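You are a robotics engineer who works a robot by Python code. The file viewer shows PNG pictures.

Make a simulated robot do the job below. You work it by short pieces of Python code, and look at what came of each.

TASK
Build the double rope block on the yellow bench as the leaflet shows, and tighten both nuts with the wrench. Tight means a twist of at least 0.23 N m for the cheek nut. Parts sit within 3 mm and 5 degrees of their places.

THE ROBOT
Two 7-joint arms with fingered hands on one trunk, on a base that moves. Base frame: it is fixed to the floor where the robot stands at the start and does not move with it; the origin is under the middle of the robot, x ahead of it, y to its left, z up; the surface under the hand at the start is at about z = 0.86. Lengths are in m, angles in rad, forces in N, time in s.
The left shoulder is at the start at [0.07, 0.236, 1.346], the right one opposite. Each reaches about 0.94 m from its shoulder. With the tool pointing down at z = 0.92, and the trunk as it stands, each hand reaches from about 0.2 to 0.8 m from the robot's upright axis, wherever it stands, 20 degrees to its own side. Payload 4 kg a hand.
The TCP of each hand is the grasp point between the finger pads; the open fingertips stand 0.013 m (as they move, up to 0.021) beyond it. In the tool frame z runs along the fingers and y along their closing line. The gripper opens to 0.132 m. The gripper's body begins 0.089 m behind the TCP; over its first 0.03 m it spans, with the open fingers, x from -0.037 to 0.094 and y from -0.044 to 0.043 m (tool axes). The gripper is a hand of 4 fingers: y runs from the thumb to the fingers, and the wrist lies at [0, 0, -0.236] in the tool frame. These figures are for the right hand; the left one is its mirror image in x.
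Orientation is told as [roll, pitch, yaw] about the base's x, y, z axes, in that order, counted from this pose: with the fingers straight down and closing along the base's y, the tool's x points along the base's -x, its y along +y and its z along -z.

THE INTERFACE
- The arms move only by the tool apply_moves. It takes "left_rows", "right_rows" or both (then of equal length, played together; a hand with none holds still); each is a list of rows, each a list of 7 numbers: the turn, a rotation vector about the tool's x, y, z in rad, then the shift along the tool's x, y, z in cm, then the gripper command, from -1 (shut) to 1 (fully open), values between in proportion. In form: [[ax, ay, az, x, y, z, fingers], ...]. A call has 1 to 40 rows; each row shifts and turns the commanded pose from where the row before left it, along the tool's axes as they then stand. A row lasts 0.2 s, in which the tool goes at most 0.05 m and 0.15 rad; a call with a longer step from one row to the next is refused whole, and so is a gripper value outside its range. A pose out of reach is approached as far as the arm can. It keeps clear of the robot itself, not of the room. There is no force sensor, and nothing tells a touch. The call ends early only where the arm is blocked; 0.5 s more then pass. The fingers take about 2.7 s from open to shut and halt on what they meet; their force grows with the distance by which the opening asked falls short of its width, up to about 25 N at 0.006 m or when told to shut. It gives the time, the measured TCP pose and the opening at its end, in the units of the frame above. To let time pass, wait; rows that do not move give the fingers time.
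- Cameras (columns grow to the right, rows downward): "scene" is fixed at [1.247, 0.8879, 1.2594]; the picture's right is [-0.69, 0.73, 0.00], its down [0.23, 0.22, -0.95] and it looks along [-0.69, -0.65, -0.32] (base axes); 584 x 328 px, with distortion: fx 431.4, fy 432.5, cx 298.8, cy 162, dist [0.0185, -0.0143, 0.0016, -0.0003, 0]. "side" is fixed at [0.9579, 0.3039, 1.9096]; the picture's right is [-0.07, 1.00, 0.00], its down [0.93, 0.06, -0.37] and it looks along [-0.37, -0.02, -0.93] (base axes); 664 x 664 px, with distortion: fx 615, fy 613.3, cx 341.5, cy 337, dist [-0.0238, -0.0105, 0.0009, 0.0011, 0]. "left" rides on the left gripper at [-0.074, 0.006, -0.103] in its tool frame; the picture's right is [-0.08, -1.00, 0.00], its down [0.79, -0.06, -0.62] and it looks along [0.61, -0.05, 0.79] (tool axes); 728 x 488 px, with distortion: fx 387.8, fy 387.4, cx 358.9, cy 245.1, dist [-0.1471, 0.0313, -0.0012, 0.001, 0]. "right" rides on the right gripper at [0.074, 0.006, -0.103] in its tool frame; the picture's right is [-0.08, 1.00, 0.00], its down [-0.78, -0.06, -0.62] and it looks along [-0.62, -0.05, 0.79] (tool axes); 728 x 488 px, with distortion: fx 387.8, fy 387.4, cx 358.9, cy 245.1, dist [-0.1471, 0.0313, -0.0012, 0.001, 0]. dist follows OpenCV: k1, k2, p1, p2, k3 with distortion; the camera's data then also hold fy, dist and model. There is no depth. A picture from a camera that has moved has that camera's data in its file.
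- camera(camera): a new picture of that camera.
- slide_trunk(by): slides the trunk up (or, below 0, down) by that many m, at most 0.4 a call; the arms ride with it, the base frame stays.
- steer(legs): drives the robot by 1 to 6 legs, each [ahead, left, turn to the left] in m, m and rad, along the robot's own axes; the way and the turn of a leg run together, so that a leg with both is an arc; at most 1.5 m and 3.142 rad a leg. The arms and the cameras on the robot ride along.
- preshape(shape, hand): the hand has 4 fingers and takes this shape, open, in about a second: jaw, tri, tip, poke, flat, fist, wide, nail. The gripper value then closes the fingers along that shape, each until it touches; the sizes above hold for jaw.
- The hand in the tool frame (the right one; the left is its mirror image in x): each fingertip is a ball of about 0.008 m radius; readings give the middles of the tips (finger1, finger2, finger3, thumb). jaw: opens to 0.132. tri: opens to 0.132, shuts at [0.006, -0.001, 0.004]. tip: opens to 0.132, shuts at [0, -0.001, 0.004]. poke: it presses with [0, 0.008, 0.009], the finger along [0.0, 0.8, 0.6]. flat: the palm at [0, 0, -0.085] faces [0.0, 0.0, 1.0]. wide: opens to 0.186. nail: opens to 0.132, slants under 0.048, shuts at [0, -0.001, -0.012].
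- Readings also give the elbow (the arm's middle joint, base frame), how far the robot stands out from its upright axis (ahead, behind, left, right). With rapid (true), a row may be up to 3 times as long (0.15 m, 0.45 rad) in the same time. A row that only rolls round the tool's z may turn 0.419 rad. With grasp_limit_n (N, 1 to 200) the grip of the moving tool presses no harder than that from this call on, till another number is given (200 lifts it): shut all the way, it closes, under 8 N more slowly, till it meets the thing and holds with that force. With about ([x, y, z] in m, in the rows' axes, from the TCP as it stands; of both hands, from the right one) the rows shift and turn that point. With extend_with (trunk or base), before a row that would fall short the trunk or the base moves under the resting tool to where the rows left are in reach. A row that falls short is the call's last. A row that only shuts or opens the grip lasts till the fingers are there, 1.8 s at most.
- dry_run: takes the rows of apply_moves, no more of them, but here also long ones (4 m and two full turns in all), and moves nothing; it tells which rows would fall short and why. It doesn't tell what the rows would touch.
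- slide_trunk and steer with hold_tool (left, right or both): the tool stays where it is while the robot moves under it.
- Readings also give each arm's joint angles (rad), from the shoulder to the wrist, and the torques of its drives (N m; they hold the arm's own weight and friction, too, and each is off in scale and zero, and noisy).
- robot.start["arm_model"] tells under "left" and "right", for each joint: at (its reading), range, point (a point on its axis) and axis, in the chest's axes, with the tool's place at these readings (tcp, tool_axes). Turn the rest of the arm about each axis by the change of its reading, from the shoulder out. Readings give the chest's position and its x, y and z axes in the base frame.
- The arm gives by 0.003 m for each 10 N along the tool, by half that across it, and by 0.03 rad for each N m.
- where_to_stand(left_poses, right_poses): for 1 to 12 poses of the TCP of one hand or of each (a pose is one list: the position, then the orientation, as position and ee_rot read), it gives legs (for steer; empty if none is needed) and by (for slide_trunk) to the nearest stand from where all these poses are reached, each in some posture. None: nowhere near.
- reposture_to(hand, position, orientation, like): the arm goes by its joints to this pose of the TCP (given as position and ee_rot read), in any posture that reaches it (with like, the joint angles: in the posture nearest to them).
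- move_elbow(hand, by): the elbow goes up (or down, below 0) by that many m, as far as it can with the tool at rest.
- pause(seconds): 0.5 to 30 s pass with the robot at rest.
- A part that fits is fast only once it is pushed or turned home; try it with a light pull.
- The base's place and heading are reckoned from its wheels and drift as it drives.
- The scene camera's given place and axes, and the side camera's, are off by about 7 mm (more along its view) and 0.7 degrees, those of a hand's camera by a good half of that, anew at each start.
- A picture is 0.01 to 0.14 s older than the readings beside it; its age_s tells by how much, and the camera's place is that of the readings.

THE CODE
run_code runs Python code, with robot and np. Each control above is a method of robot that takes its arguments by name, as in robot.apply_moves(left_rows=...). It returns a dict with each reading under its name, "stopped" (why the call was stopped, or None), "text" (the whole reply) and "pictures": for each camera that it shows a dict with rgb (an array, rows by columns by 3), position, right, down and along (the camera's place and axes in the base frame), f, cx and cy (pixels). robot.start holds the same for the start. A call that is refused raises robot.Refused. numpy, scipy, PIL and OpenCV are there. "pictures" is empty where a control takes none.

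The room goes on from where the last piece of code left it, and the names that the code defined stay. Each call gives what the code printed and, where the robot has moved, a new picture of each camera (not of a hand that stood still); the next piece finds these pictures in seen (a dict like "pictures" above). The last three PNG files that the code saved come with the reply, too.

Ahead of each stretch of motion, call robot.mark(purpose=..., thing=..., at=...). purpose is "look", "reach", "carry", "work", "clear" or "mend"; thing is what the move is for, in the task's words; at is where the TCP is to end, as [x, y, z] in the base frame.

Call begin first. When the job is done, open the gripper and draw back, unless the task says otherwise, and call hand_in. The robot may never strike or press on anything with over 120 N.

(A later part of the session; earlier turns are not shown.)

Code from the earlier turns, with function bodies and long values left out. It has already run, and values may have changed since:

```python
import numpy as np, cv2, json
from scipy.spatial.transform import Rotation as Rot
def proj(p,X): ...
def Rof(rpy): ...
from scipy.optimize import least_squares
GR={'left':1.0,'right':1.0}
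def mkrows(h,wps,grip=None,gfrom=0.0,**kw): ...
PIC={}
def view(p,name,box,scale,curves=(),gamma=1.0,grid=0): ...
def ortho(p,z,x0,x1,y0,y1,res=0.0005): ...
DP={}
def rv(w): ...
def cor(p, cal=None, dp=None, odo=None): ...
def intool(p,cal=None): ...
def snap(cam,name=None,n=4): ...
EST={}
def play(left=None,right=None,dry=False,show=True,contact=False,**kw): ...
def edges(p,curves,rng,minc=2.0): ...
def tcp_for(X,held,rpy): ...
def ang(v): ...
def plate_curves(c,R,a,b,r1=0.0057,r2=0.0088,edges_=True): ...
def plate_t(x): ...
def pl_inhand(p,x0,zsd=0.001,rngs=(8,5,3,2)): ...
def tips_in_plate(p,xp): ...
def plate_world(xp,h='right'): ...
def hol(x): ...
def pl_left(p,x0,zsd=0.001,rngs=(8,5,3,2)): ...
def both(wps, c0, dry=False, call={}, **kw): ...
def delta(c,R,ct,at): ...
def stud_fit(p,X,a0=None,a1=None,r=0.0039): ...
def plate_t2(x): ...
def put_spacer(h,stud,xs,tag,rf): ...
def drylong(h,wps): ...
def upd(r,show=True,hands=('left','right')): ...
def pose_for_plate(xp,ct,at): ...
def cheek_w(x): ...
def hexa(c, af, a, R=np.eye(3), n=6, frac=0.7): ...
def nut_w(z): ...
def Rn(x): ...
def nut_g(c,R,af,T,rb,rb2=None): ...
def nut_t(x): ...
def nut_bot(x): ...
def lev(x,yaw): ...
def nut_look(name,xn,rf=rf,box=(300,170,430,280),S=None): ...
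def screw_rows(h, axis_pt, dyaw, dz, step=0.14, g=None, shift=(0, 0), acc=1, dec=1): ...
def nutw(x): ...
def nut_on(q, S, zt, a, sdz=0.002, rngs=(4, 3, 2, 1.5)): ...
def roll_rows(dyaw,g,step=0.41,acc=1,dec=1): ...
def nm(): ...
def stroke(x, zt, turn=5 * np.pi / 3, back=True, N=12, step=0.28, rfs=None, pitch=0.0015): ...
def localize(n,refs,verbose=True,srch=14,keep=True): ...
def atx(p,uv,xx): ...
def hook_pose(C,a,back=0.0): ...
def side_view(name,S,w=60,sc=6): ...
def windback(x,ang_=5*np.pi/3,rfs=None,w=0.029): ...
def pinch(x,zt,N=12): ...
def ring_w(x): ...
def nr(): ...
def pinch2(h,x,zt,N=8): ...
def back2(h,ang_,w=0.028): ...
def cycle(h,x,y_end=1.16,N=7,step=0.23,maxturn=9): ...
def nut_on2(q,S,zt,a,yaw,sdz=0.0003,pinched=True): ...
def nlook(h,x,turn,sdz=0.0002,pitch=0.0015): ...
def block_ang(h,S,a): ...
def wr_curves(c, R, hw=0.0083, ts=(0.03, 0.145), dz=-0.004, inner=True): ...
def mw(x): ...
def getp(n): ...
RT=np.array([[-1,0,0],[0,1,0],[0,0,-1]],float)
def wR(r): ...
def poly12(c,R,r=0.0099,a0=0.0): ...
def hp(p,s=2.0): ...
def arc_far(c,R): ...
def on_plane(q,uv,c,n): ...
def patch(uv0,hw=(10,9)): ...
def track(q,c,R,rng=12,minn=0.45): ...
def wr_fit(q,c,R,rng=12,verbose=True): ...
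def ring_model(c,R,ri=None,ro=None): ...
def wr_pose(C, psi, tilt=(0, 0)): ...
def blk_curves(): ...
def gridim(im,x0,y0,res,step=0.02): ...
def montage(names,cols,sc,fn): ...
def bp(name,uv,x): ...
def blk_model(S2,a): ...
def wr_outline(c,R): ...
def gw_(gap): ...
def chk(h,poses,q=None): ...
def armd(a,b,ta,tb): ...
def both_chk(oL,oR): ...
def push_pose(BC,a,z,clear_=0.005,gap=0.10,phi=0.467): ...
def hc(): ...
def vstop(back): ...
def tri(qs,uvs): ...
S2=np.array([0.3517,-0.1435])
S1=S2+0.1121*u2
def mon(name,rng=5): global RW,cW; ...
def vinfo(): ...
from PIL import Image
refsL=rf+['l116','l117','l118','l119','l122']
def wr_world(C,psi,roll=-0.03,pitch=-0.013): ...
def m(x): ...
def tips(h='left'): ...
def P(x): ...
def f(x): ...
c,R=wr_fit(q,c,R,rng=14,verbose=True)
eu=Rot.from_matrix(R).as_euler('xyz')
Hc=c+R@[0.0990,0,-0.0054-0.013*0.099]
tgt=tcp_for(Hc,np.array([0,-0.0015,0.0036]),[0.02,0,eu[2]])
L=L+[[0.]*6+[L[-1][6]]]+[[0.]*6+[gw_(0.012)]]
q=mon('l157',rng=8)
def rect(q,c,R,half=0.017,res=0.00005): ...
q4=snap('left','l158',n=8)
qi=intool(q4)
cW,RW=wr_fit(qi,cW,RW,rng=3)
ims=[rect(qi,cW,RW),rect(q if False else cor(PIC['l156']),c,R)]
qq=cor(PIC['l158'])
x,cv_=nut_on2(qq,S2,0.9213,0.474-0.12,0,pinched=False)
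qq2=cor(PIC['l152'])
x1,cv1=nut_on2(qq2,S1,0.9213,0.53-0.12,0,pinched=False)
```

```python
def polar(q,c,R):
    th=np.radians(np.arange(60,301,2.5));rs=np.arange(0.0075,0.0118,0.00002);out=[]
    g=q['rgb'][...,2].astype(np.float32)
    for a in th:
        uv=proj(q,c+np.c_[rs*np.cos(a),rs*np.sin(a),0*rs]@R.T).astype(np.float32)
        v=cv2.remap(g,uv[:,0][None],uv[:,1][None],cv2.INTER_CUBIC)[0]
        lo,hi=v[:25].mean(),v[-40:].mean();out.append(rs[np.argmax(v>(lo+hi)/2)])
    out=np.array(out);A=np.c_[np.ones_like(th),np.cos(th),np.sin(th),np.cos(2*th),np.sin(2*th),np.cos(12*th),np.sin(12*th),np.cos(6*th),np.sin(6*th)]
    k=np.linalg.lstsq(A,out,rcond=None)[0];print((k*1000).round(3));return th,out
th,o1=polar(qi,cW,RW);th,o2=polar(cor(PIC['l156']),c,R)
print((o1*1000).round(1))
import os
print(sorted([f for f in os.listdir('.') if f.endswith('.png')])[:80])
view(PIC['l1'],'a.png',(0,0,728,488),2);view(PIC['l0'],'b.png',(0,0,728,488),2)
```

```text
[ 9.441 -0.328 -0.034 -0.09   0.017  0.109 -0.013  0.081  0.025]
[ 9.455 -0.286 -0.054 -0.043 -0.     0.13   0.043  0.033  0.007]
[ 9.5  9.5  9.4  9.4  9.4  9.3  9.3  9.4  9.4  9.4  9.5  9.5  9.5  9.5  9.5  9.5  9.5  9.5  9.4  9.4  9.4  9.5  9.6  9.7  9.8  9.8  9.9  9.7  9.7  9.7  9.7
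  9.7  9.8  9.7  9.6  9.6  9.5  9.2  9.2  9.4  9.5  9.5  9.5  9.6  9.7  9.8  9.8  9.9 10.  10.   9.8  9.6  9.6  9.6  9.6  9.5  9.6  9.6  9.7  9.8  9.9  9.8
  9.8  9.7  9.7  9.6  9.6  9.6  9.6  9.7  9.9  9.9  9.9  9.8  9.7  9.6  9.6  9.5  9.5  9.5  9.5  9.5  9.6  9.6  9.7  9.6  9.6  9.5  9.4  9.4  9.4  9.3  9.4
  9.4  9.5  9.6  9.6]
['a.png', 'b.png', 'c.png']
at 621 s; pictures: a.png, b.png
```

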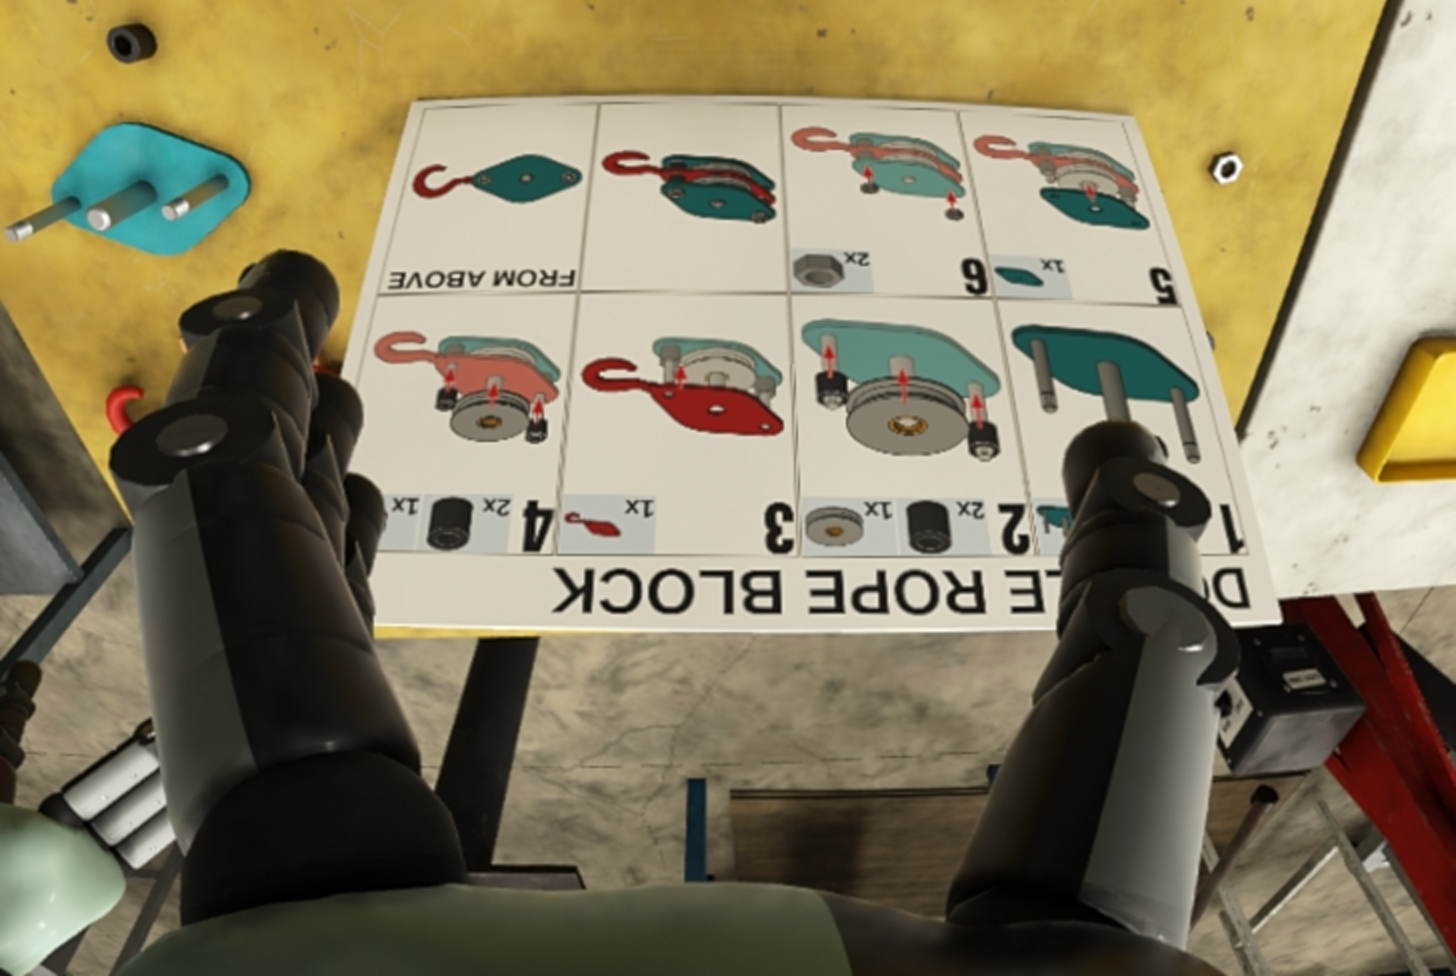

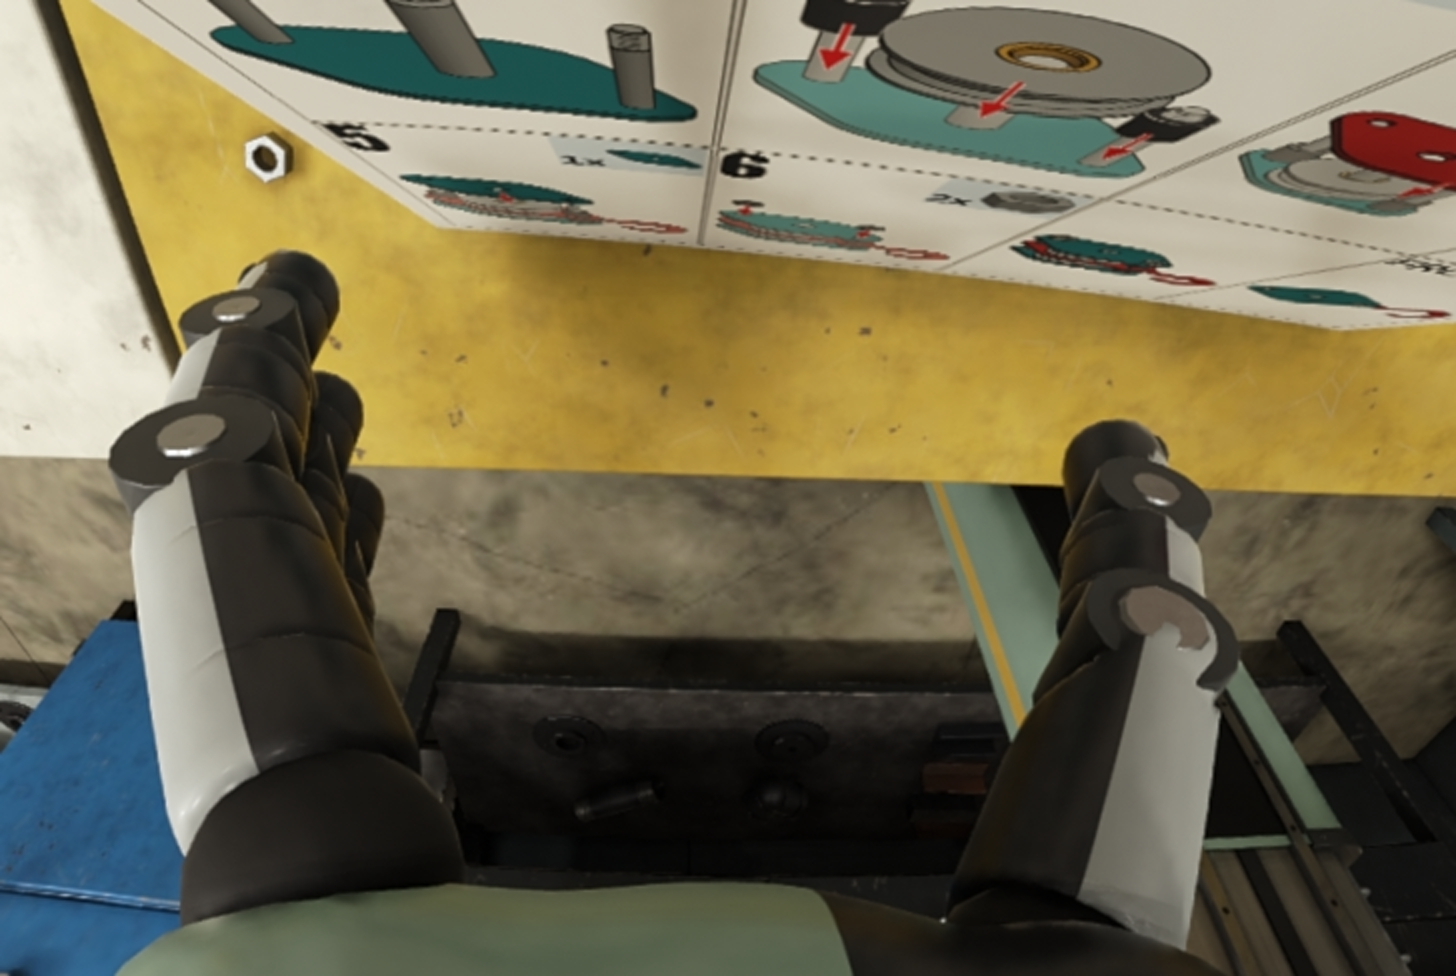

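```python
Hd=np.array([0.566,0.615,0.868]);c_=[]
for n,p_ in PIC.items():
    if p_.get('cam') in('left','right') and 'stand' in p_:
        try: q_=cor(p_)
        except Exception as e: continue
        d=Hd-q_['position'];z=d@q_['along']
        if z>0.03:
            uv=proj(q_,Hd);uv=np.ravel(uv)
            if 10<uv[0]<718 and 10<uv[1]<478 and np.linalg.norm(d)/z<1.6: c_.append((round(float(np.linalg.norm(d)),3),n,uv.round(0).tolist(),n in DP))
print(sorted(c_)[:16])
ims=[]
for d,n,uv,_ in sorted(c_)[:8]:
    im=ortho(cor(PIC[n]),0.869,0.535,0.60,0.575,0.655,0.0002);im=np.ascontiguousarray(im);cv2.putText(im,n,(5,20),0,0.7,(255,0,0),2);ims.append(im)
while len(ims)<8: ims.append(np.zeros_like(ims[0]))
Image.fromarray(np.vstack([np.hstack(ims[:4]),np.hstack(ims[4:])])).save('a.png')
p=snap('side','s11',n=8);view(p,'b.png',(110,270,250,330),10)
```

```text
[(0.177, 'l39', [83.0, 207.0], True), (0.181, 'l33', [579.0, 258.0], True), (0.202, 'l32', [557.0, 221.0], True), (0.205, 'l38', [121.0, 166.0], True), (0.261, 'l31', [256.0, 75.0], True), (0.29, 'l100', [681.0, 321.0], True), (0.589, 'l2', [652.0, 51.0], True), (0.651, 'l1', [567.0, 225.0], True), (0.748, 'r22', [360.0, 432.0], True), (0.748, 'r23', [360.0, 430.0], True), (0.75, 'r24', [359.0, 422.0], True), (0.787, 'r74', [209.0, 462.0], True), (0.844, 'r26', [362.0, 452.0], True), (0.852, 'r25', [363.0, 428.0], True), (0.857, 'l104', [666.0, 463.0], True), (0.857, 'l105', [662.0, 458.0], True)]
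at 621 s; pictures: a.png, b.png
```

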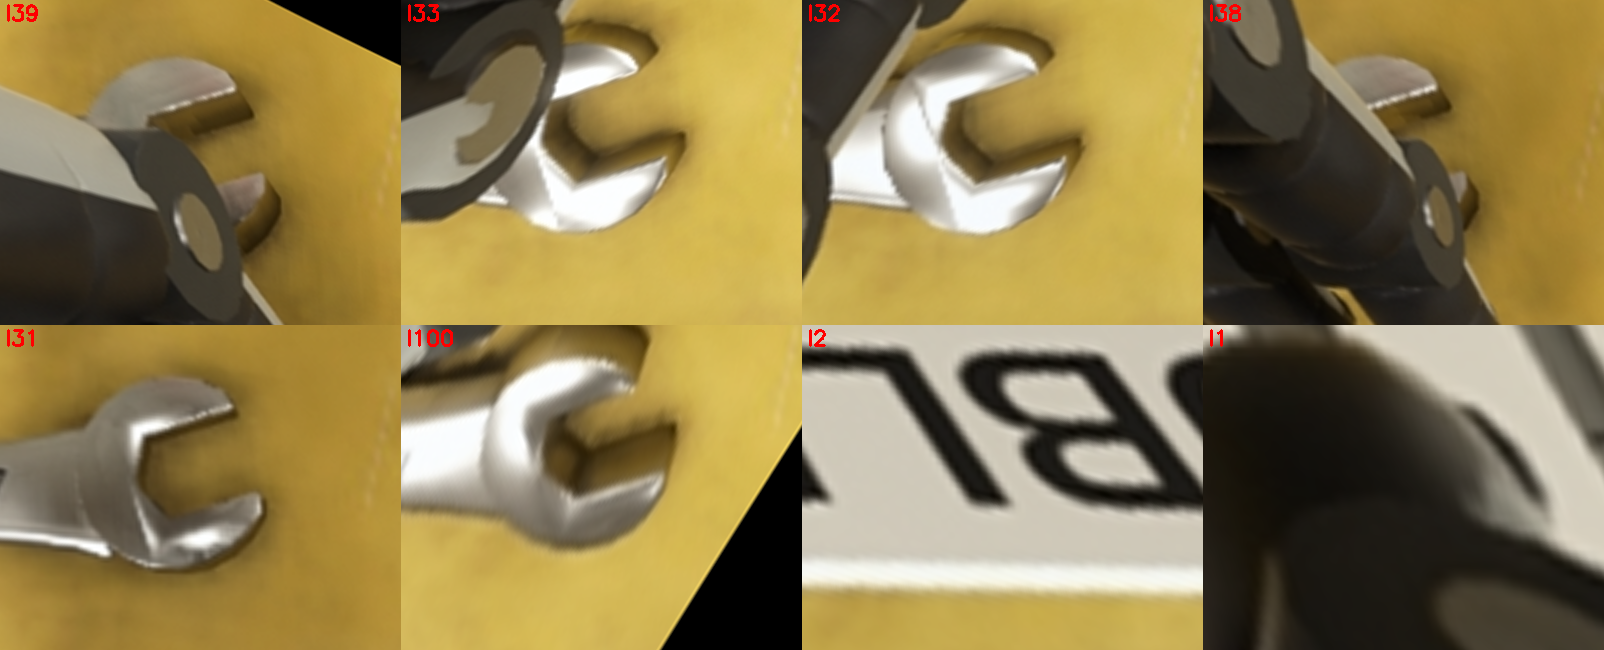

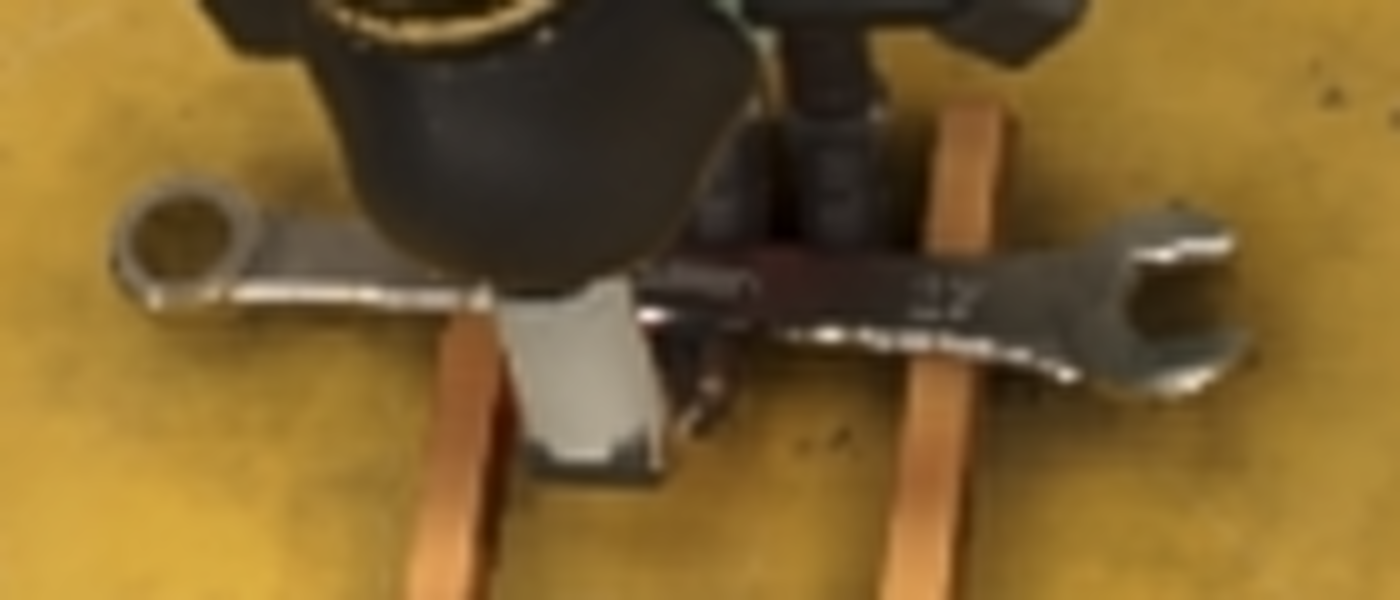

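```python
def head_model(c,R,gap=0.0178,ro=0.0192,sel=(0,1,2,3),ang=0.0):
    # c: centre of the head's top face; R's x axis = direction the jaw opens
    h=gap/2;s=gap/np.sqrt(3)
    t=np.linspace(0,1,12)[:,None]
    A=[np.array([-s/2+0.001,h,0])*(1-t)+np.array([0.0115,h,0])*t,np.array([-s/2+0.001,-h,0])*(1-t)+np.array([0.0115,-h,0])*t]
    t=np.linspace(0.15,0.85,6)[:,None]
    A+=[np.array([-s,0,0])*(1-t)+np.array([-s/2,h,0])*t,np.array([-s,0,0])*(1-t)+np.array([-s/2,-h,0])*t]
    a=np.linspace(0.7,2.0,14);A+=[ro*np.c_[np.cos(a),np.sin(a),0*a],ro*np.c_[np.cos(a),-np.sin(a),0*a]]
    return [c+A[i]@R.T for i in sel]
c0=np.array([0.5657,0.6100,0.869]);R_=rv([0,0,1.598+0.262])
ims=[]
for n in('l31','l32','l33','l100','l39','l38'):
    q_=cor(PIC[n]);uv=np.ravel(proj(q_,c0)).astype(int);d=np.linalg.norm(c0-q_['position']);w=int(0.028*388/d)
    b=(max(uv[0]-w,0),max(uv[1]-w,0),min(uv[0]+w,728),min(uv[1]+w,488))
    im=view(q_,None,b,540/(2*w),head_model(c0,R_,sel=range(6)));o=np.zeros((545,545,3),np.uint8);o[:im.shape[0],:im.shape[1]]=im;ims.append(o)
Image.fromarray(np.vstack([np.hstack(ims[:3]),np.hstack(ims[3:])])).save('a.png')
```

```text
at 621 s; pictures: a.png
```

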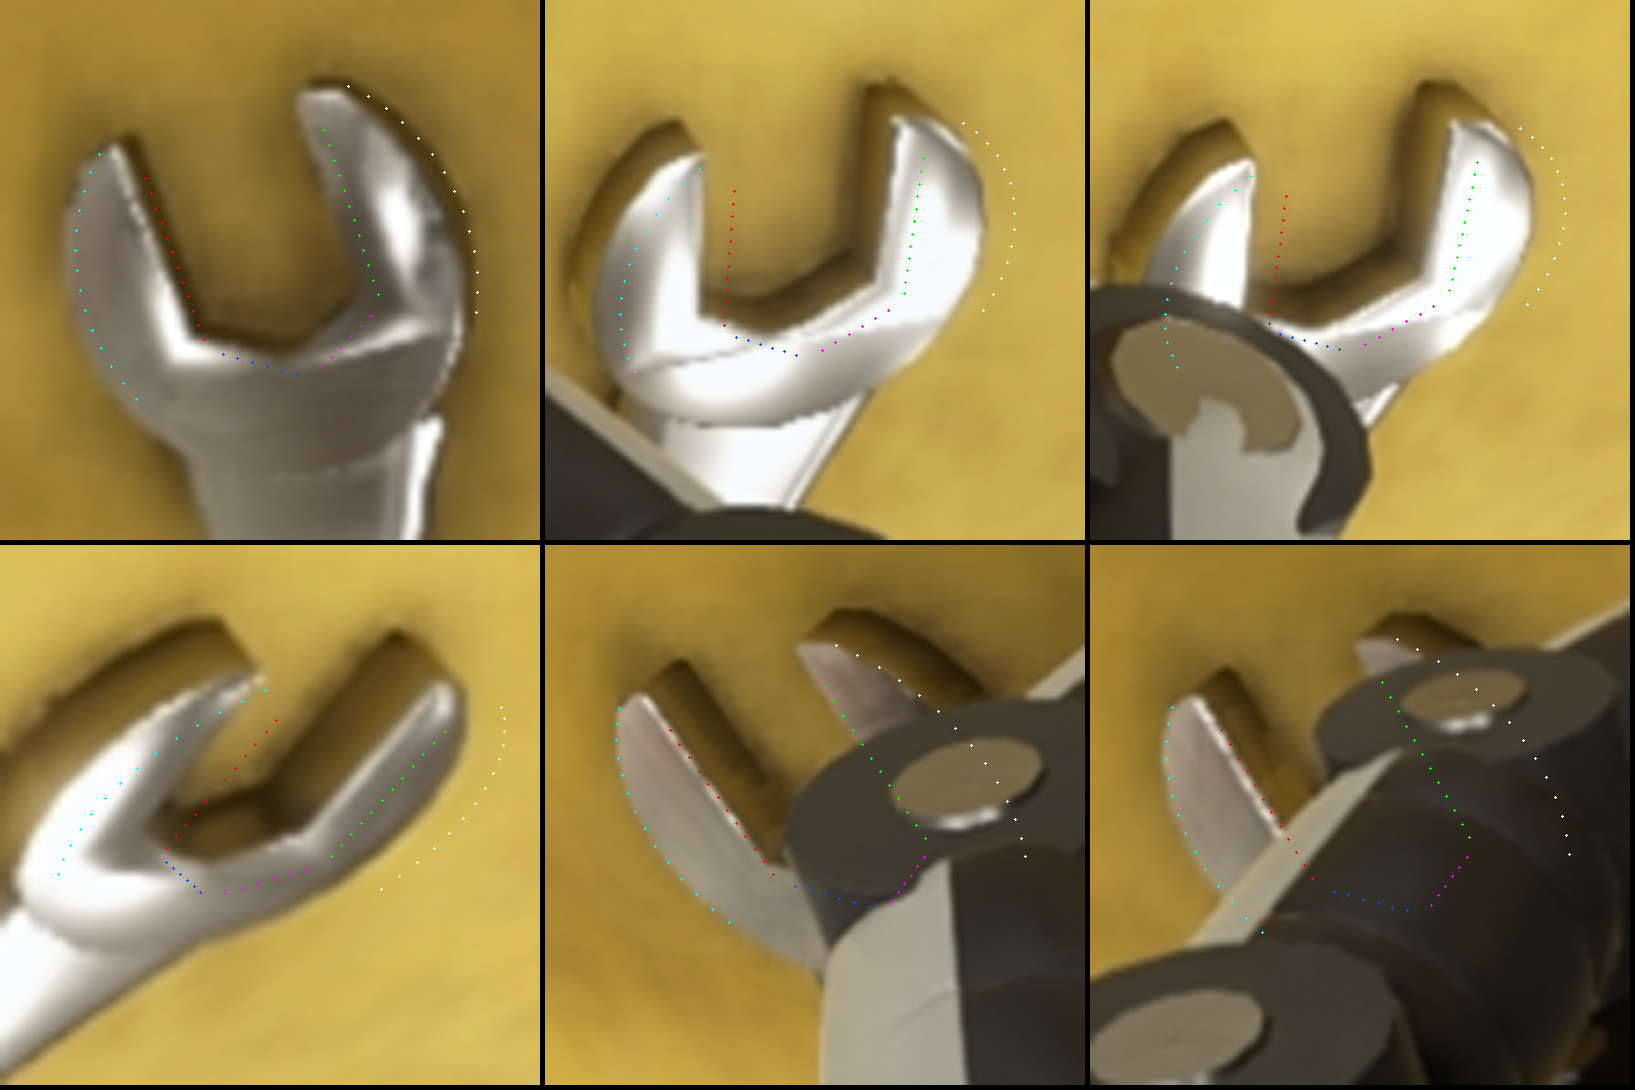

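```python
Q={n:cor(PIC[n]) for n in('l31','l32','l33','l100','l39')}
SEL={'l31':(0,1,2,3,4),'l32':(0,1,2,3,4,5),'l33':(0,1,3,4,5),'l100':(0,1,2,3,4,5),'l39':(0,4)}
x=np.array([0.5643,0.6100,0.8680,1.86,0.0176,0.0190]+[0,0]*5)
sd=np.array([.002,.002,.002,.05,.001,.001]+[.0003,.0003]*5);x0=x.copy()
def mm(x,i,n): return head_model(np.array(x[:3])+[x[6+2*i],x[7+2*i],0],rv([0,0,x[3]]),x[4],x[5],SEL[n])
for rng in(4,3,2,1.5):
    E={n:edges(Q[n],mm(x,i,n),rng,6) for i,n in enumerate(Q)}
    def f(x): return np.concatenate([(((proj(Q[n],c)-e)*nn).sum(1)/0.4)[ok] for i,n in enumerate(Q) for c,(e,nn,ok) in zip(mm(x,i,n),E[n])]+[(x-x0)/sd])
    s=least_squares(f,x,loss='cauchy',x_scale=sd);x=s.x;print(x.round(4),np.median(np.abs(s.fun)).round(2))
ims=[]
for i,n in enumerate(Q):
    q_=Q[n];uv=np.ravel(proj(q_,c0)).astype(int);d=np.linalg.norm(c0-q_['position']);w=int(0.028*388/d)
    b=(max(uv[0]-w,0),max(uv[1]-w,0),min(uv[0]+w,728),min(uv[1]+w,488))
    cv_=mm(x,i,n);im=view(q_,None,b,540/(2*w),cv_+[c_-[0,0,x[2]-0.8604] for c_ in cv_[:2]]);o=np.zeros((545,545,3),np.uint8);o[:im.shape[0],:im.shape[1]]=im;ims.append(o)
ims.append(ims[0]*0)
Image.fromarray(np.vstack([np.hstack(ims[:3]),np.hstack(ims[3:])])).save('a.png');XH=x.copy()
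```

```text
[ 0.5638  0.6092  0.867   1.8641  0.0175  0.0192  0.0001 -0.      0.      0.0001  0.      0.     -0.0001  0.0001 -0.     -0.0002] 0.7
[ 0.5638  0.609   0.8669  1.8619  0.0175  0.0193  0.0001 -0.0002  0.0001  0.0001  0.      0.0001 -0.0001  0.0002 -0.0001 -0.0002] 0.69
[ 0.5638  0.609   0.8669  1.8735  0.0175  0.0193  0.0001 -0.0001  0.0001  0.     -0.      0.0001 -0.      0.     -0.0001 -0.0001] 0.53
[ 0.5638  0.609   0.8669  1.8797  0.0174  0.0193  0.0001 -0.0002  0.      0.     -0.      0.0001 -0.      0.0001 -0.0001 -0.    ] 0.55
at 621 s; pictures: a.png
```

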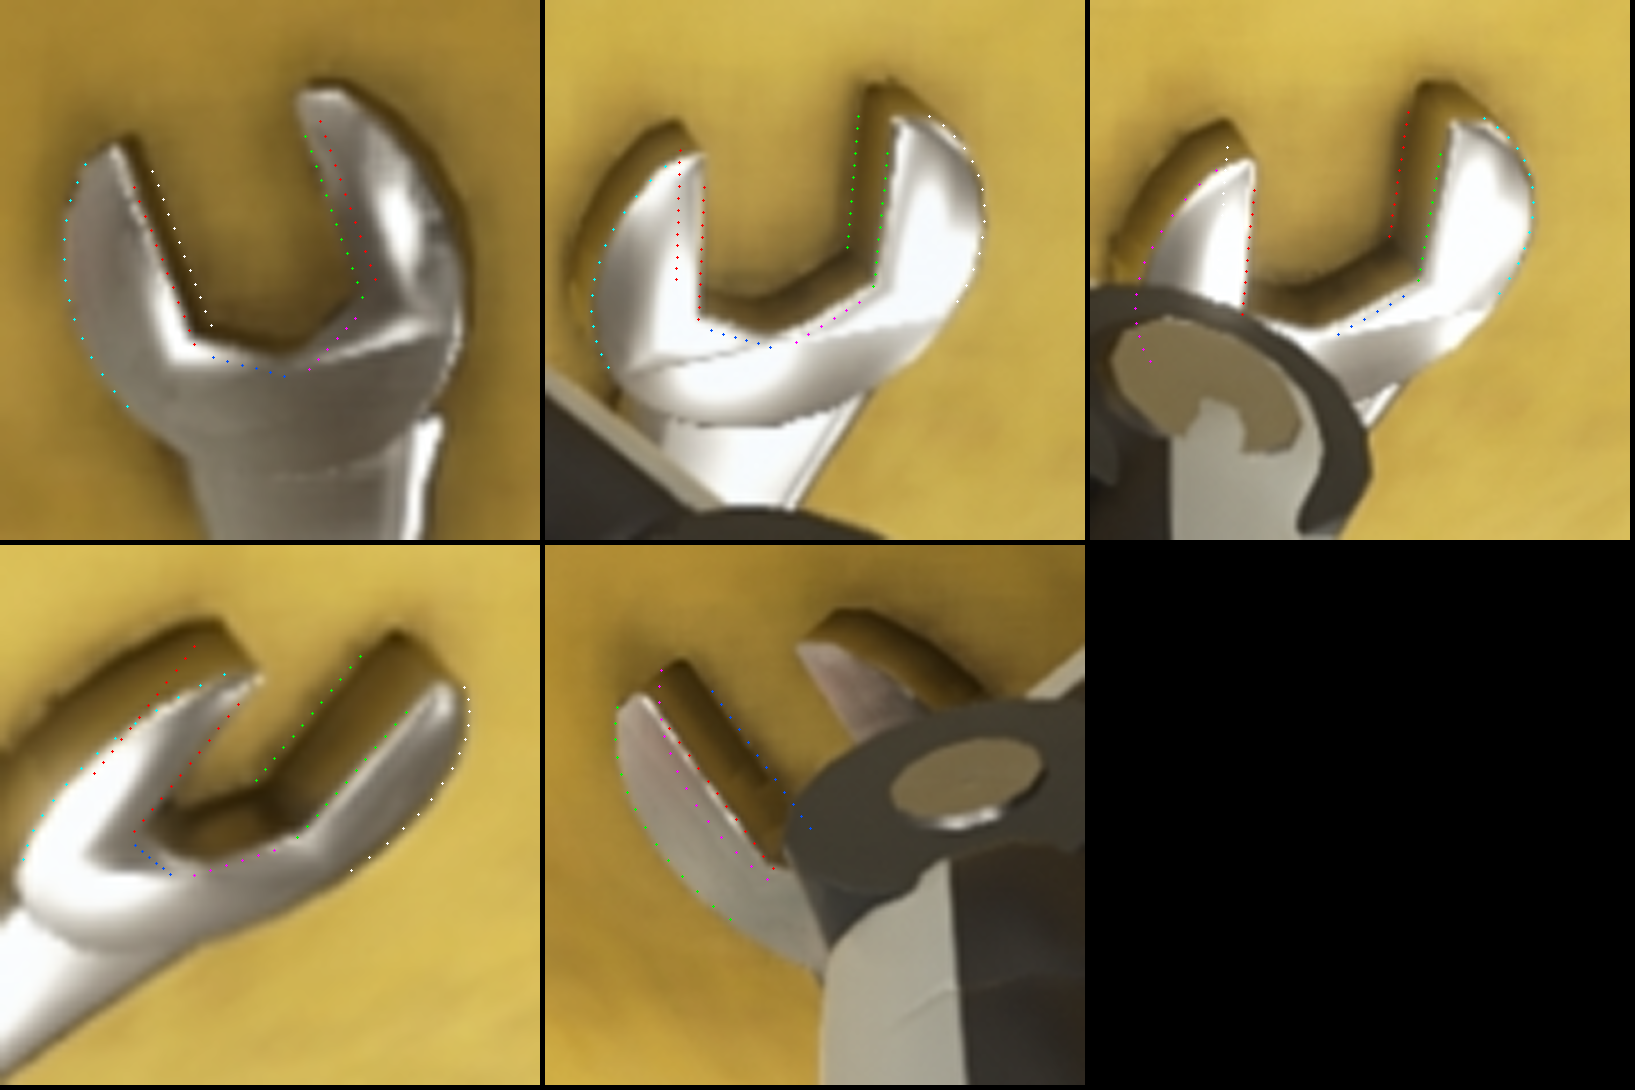

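```python
im=ortho(cor(PIC['l158']),0.8745,0.43,0.60,-0.10,0.04,0.0002);im=np.ascontiguousarray(im)
for y in np.arange(-0.10,0.04,0.01): cv2.line(im,(int((y+0.10)/0.0002),0),(int((y+0.10)/0.0002),850),(0,0,255),1)
Image.fromarray(im).save('a.png')
a2=2.02;u_=np.array([np.cos(a2),np.sin(a2)]);G1=np.array([0.49,-0.020]);G2=G1-0.0225*u_
e=EST['left']
p1=np.r_[G1,e[2],0.02,0,a2];p2=np.r_[G2,0.90,0.02,0,a2-np.pi]
def work(S,psi,roll=0.02,z=0.9205): return np.r_[S+0.108*np.array([np.cos(psi),np.sin(psi)]),z,roll,0,psi]
_=chk('left',[p1,(p1+p2)/2,p2,work(S2,0.76),work(S2,0.7,0.43),work(S2,0.3,0.43),work(S1,-0.3),work(S1,-0.35,0.43),work(S1,-0.6,0.43),work(S1,0.75),[0.60,-0.04,0.98,0,0,-1.0],[0.66,0.42,0.945,0,0,-1.544],[0.569,0.50,0.87,0,0,-1.544]])
print(robot.start['arm_model']['left'])
```

```text
left [ 0.49  -0.02   0.879  0.02   0.     2.02 ] [ 1.48  0.25 -1.94  1.71 -1.18 -0.13  0.66] 0.0 leaflet 0.07 elbow [0.54 0.24 1.3 ] wrist [ 0.51 -0.02  1.19]
left [ 0.495 -0.03   0.89   0.02   0.     0.449] [ 1.68  0.11 -2.18  1.71 -0.97  0.04 -0.78] 0.0001 leaflet 0.101 elbow [0.54 0.19 1.36] wrist [ 0.49 -0.03  1.2 ]
left [ 0.5   -0.04   0.9    0.02   0.    -1.122] [ 1.88 -0.06 -2.43  1.75 -0.68  0.16 -2.18] 0.0001 leaflet 0.111 elbow [0.51 0.15 1.43] wrist [ 0.48 -0.04  1.21]
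left [ 0.43  -0.069  0.92   0.02   0.     0.76 ] [ 1.72 -0.01 -2.1   1.79 -1.03  0.06 -0.28] 0.0001 leaflet 0.139 elbow [0.52 0.15 1.38] wrist [ 0.43 -0.07  1.24]
left [ 0.434 -0.074  0.92   0.43   0.     0.7  ] [ 1.69 -0.27 -2.25  1.27 -1.16  0.67 -0.62] 0.0001 leaflet 0.164 elbow [0.47 0.08 1.36] wrist [ 0.47 -0.16  1.21]
left [ 0.455 -0.112  0.92   0.43   0.     0.3  ] [ 1.58 -0.38 -2.13  1.02 -1.45  0.47 -1.17] 0.0164 leaflet 0.153 elbow [0.45 0.05 1.33] wrist [ 0.46 -0.21  1.21]
left [ 0.441 -0.064  0.92   0.02   0.    -0.3  ] [ 1.68  0.03 -2.05  1.78 -1.1   0.02 -1.38] 0.0001 leaflet 0.132 elbow [0.53 0.16 1.37] wrist [ 0.44 -0.07  1.24]
left [ 0.44  -0.069  0.92   0.43   0.    -0.35 ] [ 1.65 -0.38 -2.15  1.37 -1.42  0.25 -1.47] 0.0001 leaflet 0.162 elbow [0.45 0.05 1.35] wrist [ 0.38 -0.18  1.21]
left [ 0.427 -0.093  0.92   0.43   0.    -0.6  ] [ 1.63 -0.38 -2.08  1.43 -1.45  0.11 -1.63] 0.012 leaflet 0.168 elbow [0.45 0.05 1.35] wrist [ 0.35 -0.18  1.21]
left [0.417 0.041 0.92  0.02  0.    0.75 ] [ 1.55  0.34 -1.94  2.11 -1.25 -0.19 -0.32] 0.0001 leaflet 0.037 elbow [0.55 0.27 1.33] wrist [0.43 0.03 1.23]
left [ 0.6  -0.04  0.98  0.    0.   -1.  ] [ 1.93  0.09 -2.32  1.54 -0.87  0.38 -2.36] 0.0001 leaflet 0.163 elbow [0.52 0.19 1.45] wrist [ 0.57 -0.03  1.29]
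left [ 0.66   0.42   0.945  0.     0.    -1.544] [ 2.03  0.88 -2.55  2.08 -1.16 -0.25 -2.98] 0.1659 leaflet 0.043 elbow [0.5  0.46 1.42] wrist [0.56 0.25 1.25]
left [ 0.569  0.5    0.87   0.     0.    -1.544] [ 1.78  1.02 -2.55  2.18 -1.22 -0.54 -2.98] 0.1794 leaflet -0.038 elbow [0.48 0.5  1.36] wrist [0.51 0.3  1.17]
{'at': [-0.12462, 2.00329, -0.04346, 2.26177, -1.15785, 0.21625, -2.38656], 'range': [[-1.15192, 2.96706], [-0.40143, 2.56563], [-2.56563, 2.56563], [0.03491, 2.51327], [-1.46608, 1.46608], [-2.00713, 2.00713], [-3.00197, 3.00197]], 'point': [[0.0657, 0.1601, 0.0008], [0.0657, 0.2333, 0.0009], [0.071, 0.3279, 0.0444], [0.1143, 0.5491, 0.1409], [0.3393, 0.4134, 0.0387], [0.3513, 0.4258, -0.0379], [0.3516, 0.4259, -0.0929]], 'axis': [[0.0, -1.0, -0.0016], [0.9926, 0.0002, -0.1211], [-0.0507, -0.9073, -0.4175], [-0.1529, 0.4202, -0.8945], [-0.668, -0.7109, -0.2198], [-0.7284, 0.6852, -0.0024], [-0.0054, -0.0022, 1.0]], 'slides': [False, False, False, False, False, False, False], 'tcp': [0.3525, 0.4263, -0.2742], 'tool_axes': [[-1.0, -0.0002, -0.0054], [-0.0002, 1.0, 0.0022], [0.0054, 0.0022, -1.0]]}
at 621 s; pictures: a.png
```

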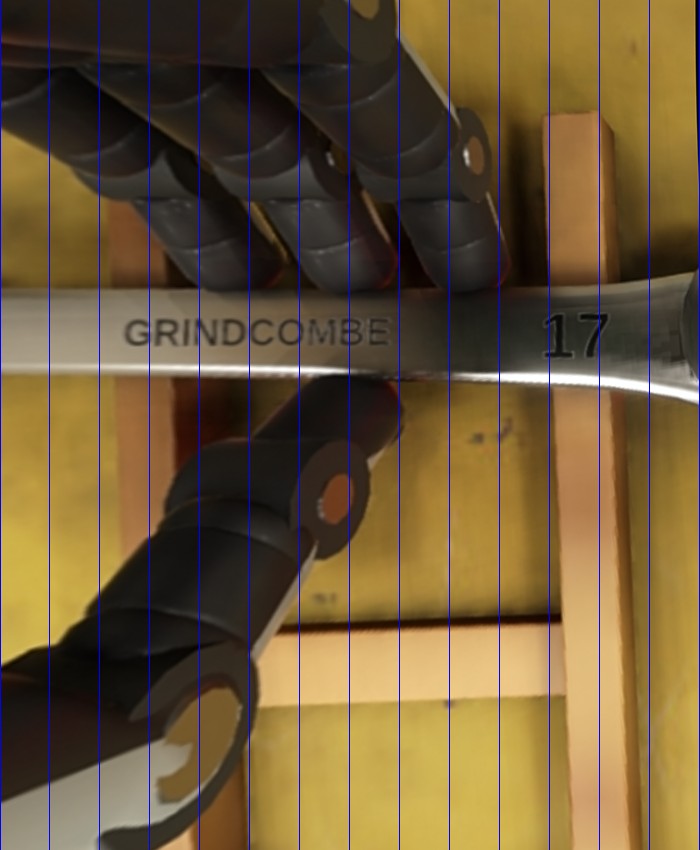

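```python
G1=np.array([0.49,-0.018]);G2=G1-0.0225*u_
e=EST['left'].copy();p1=np.r_[G1,e[2]+0.0004,0.02,0,a2]
robot.mark(purpose='carry',thing='wrench',at=[float(x) for x in p1[:3]])
L=mkrows('left',[e+[-0.001,0.002,0.005,0,0,0.04],p1+[0.001,-0.001,0.005,0,0,-0.04],p1],v=0.006,w=0.11,acc=1,dec=1,rnd=0.003)
print(len(L))
r=play(left=L);tips()
q=mon('l159');localize('l159',refsL,keep=False)
view(cor(PIC['l159']),'a.png',(0,0,728,488),2)
```

```text
6
left [0.4881, -0.018, 0.8798] [0.017, 0.002, 2.018] gap 0.0173 q [1.482, 0.248, -1.946, 1.73, -1.176, -0.136, 0.677] clr 0.071
t 622.8 chest z 1.3444
 read-plan [-1.1  1.1  0.4 -3.   2.   0.6]
t 622.8 left gap 0.0173 [[15.5, 4.9], [15.6, 3.7], [15.7, 3.5], [-15.8, 2.3]] d2 31.4 tq [19.36, -0.27, 9.17, 1.03, 0.07, 0.0, -0.08]
t 622.8 gap 0.0173 [[-0.0225, 0.0155, 0.0049], [0.0001, 0.0156, 0.0037], [0.0232, 0.0157, 0.0035], [-0.0005, -0.0158, 0.0023]]
ring top [ 0.099   0.0018 -0.0039] rot [ 0.066 -0.003  0.012] +- [0.0002 0.     0.0003 0.0087 0.0021 0.0007] ncc [0.94, 0.92, 0.77, 0.86, 0.89, 0.87, 0.95] res 0.11
handle centre in tool [array([0.024 , 0.0005, 0.0022]), array([0.001 , 0.0002, 0.0024]), array([-0.022 , -0.0001,  0.0026])]
l159 dp [ 0.3 -0.5 -0.  -0.3  1.4  0.5] +- [0.1 0.1 0.1 0.2 0.2 0.2] res 0.46 TCP [ 0.4893 -0.0179  0.8794  0.0195  0.0014  2.0196]
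at 623 s; pictures: scene, left, side, a.png
```

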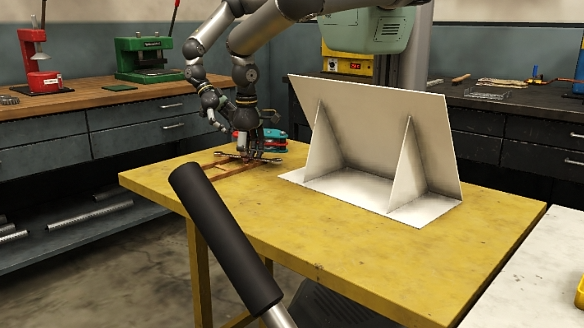

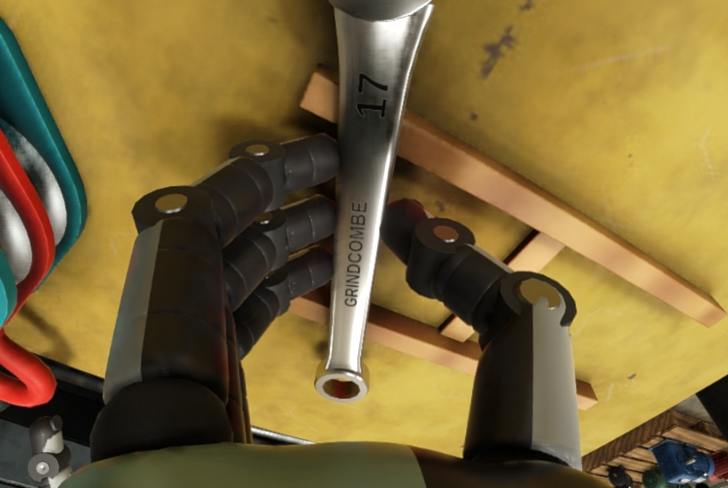

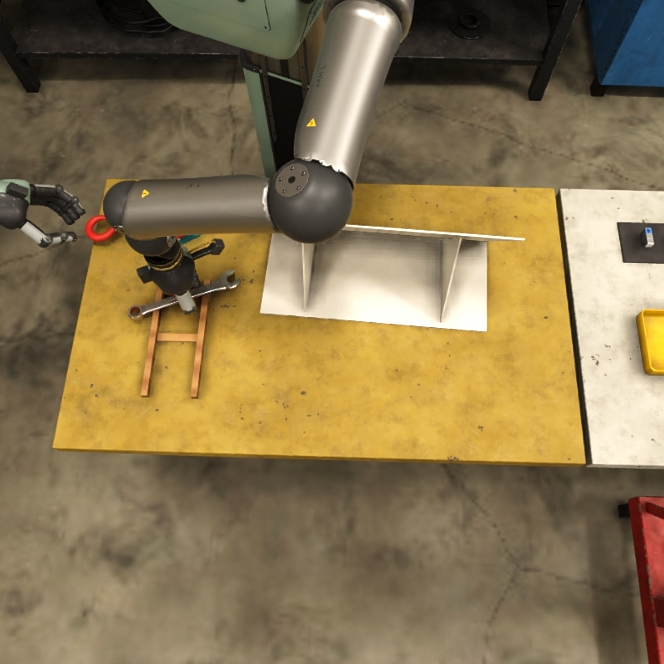

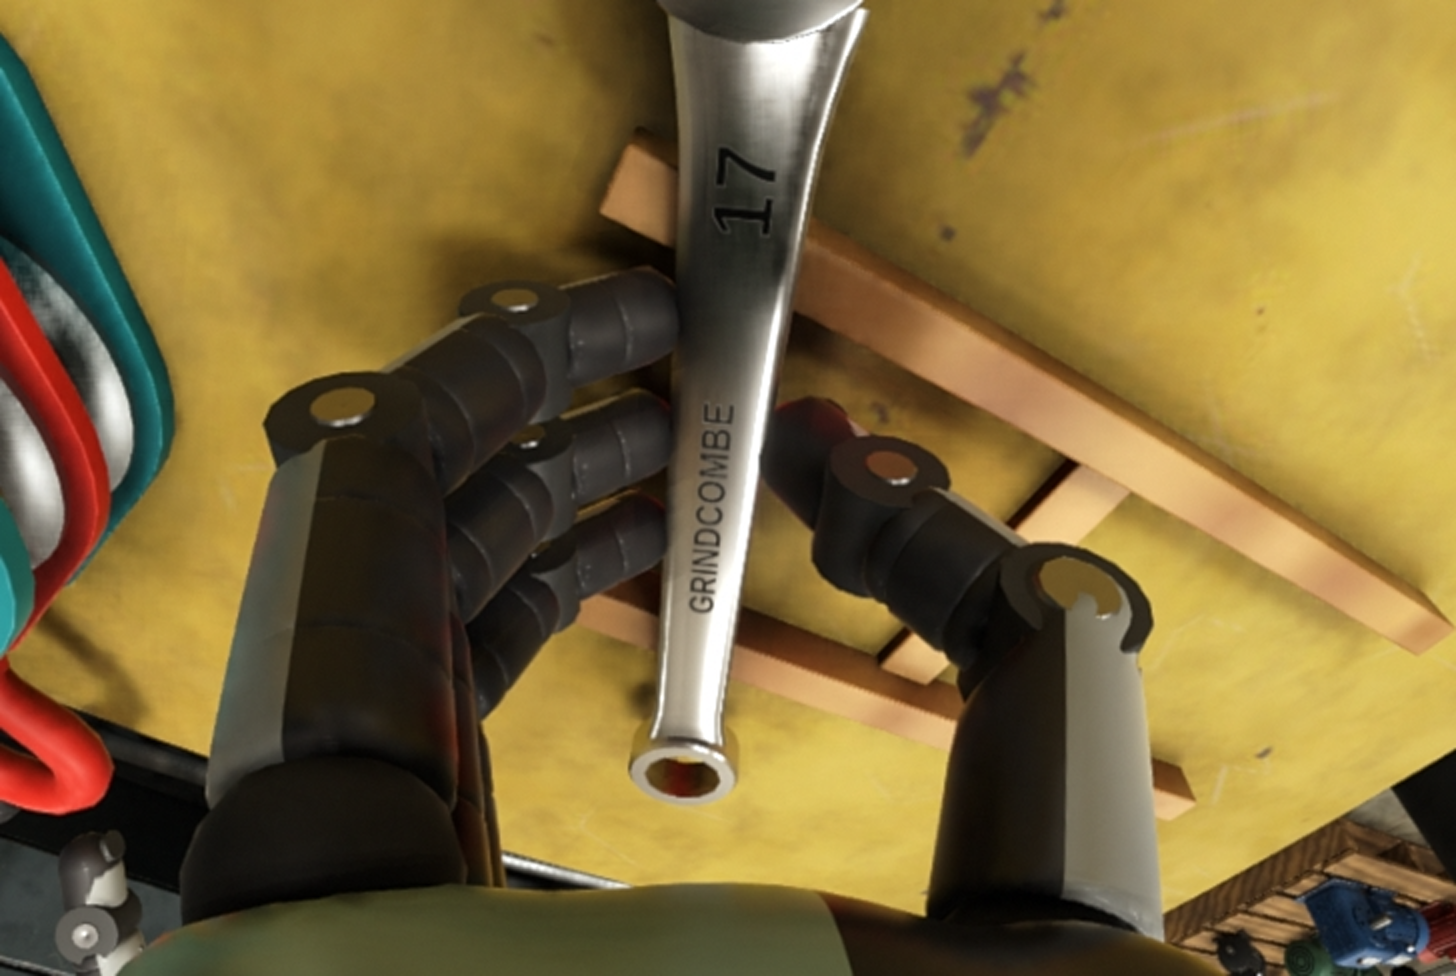

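```python
e=EST['left'].copy()
cw_=e[:3]+Rof(e[3:])@cW;Rw_=Rof(e[3:])@RW;aw=Rot.from_matrix(Rw_).as_euler('xyz')[2];print(cw_,aw)
G2=cw_+Rw_@[0.076,0,-0.0054-0.013*0.076];print(G2)
p2=np.r_[G2[:2],0.902,0.0,0,e[5]-0.2]
robot.mark(purpose='reach',thing='wrench',at=[float(G2[0]),float(G2[1]),0.88])
g=gw_(0.029);GR['left']=g
L=[[0.]*6+[g]]+mkrows('left',[e+[0,0,0.014,0,0,0],p2],v=0.012,w=0.13,acc=1,dec=0,rnd=0.005)
rest=(p2[5]-(aw-np.pi));k=np.array([0.6,0.9,1,1,1,1,1,0.9,0.6,0.3]);k=k/k.sum()*rest
L+=[[0,0,float(a),0,0,0,g] for a in k];print(np.round(L,3))
d=play(left=L,dry=True);print(d['text'][:300] if isinstance(d,dict) else d)
```

```text
[ 0.5308 -0.1079  0.8835] 2.007926009033205
[ 0.4989 -0.0389  0.8773]
[[ 0.     0.     0.     0.     0.     0.    -0.561]
 [ 0.     0.     0.     0.001  0.01  -0.534 -0.561]
 [ 0.003 -0.001  0.027  0.309  0.025 -0.961 -0.561]
 [ 0.008 -0.002  0.086  0.995  0.001 -0.388 -0.561]
 [ 0.008 -0.001  0.087  0.998 -0.088 -0.373 -0.561]
 [ 0.     0.     0.213  0.     0.     0.    -0.561]
 [ 0.     0.     0.32   0.     0.     0.    -0.561]
 [ 0.     0.     0.356  0.     0.     0.    -0.561]
 [ 0.     0.     0.356  0.     0.     0.    -0.561]
 [ 0.     0.     0.356  0.     0.     0.    -0.561]
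 [ 0.     0.     0.356  0.     0.     0.    -0.561]
 [ 0.     0.     0.356  0.     0.     0.    -0.561]
 [ 0.     0.     0.32   0.     0.     0.    -0.561]
 [ 0.     0.     0.213  0.     0.     0.    -0.561]
 [ 0.     0.     0.107  0.     0.     0.    -0.561]]
15 every row is in reach
left fingertips at the last pose, as now bent (base frame): [[0.522, -0.054, 0.898], [0.512, -0.033, 0.899], [0.503, -0.012, 0.898], [0.484, -0.046, 0.9]]
every row is in reach
left fingertips at the last pose, as now bent (base frame): [[0.522, -0.054, 0.898], [0.512, -0.033, 0.899], [0.503, -0.012, 0.898], [0.484, -0.046, 0.9]]
at 623 s; pictures: scene, side
```

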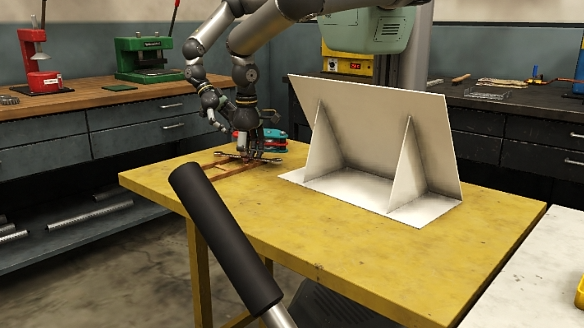

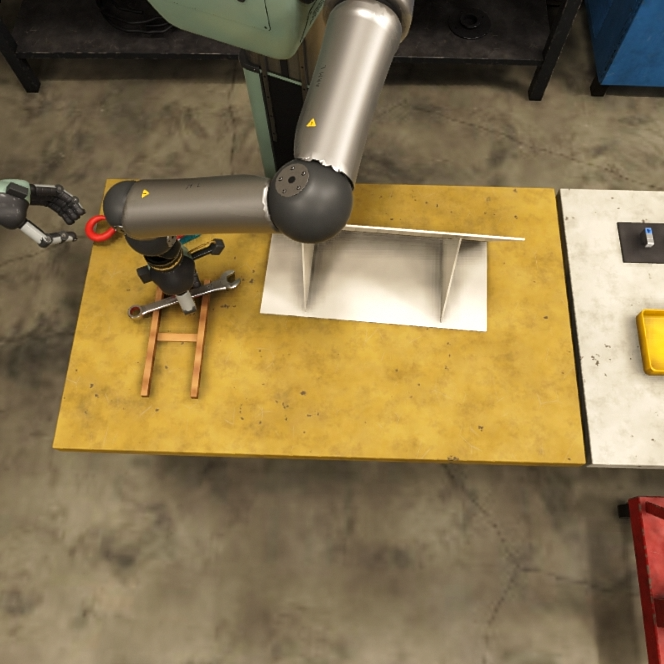

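```python
r=play(left=L);tips()
q=snap('left','l160',n=6)
refsL2=refsL+['l152','l156','l158','l159']
localize('l160',refsL,keep=False);q=cor(PIC['l160'])
Hh=cw_+Rw_@[0.1839,0.0024,-0.0021-0.013*0.1839];print(Hh)
view(q,'a.png',(200,0,528,460),2.5,wr_outline(cw_,Rw_)+head_model(Hh,rv([0,0,aw+0.262]),0.0175,0.0193,range(6)))
```

```text
left [0.4988, -0.0401, 0.9044] [-0.001, 0.001, -1.139] gap 0.0282 q [1.803, 0.037, -2.295, 1.744, -0.831, 0.112, -2.283] clr 0.109
t 627.2 chest z 1.3425
 read-plan [ 0.8 -0.1  2.4 -1.   1.  -2.7]
t 627.2 left gap 0.0282 [[22.4, 4.9], [22.9, 5.1], [21.5, 6.0], [-24.1, 3.4]] d2 47.0 tq [18.81, 2.21, 7.01, -0.8, 0.04, -0.1, -0.04]
l160 dp [-0.6 -0.1 -1.   1.1 -0.8  0.8] +- [0.1 0.  0.  0.1 0.2 0.1] res 0.56 TCP [ 0.4995 -0.0396  0.9028  0.0004  0.0002 -1.136 ]
[0.451  0.0578 0.8793]
at 627 s; pictures: scene, left, side, a.png
```

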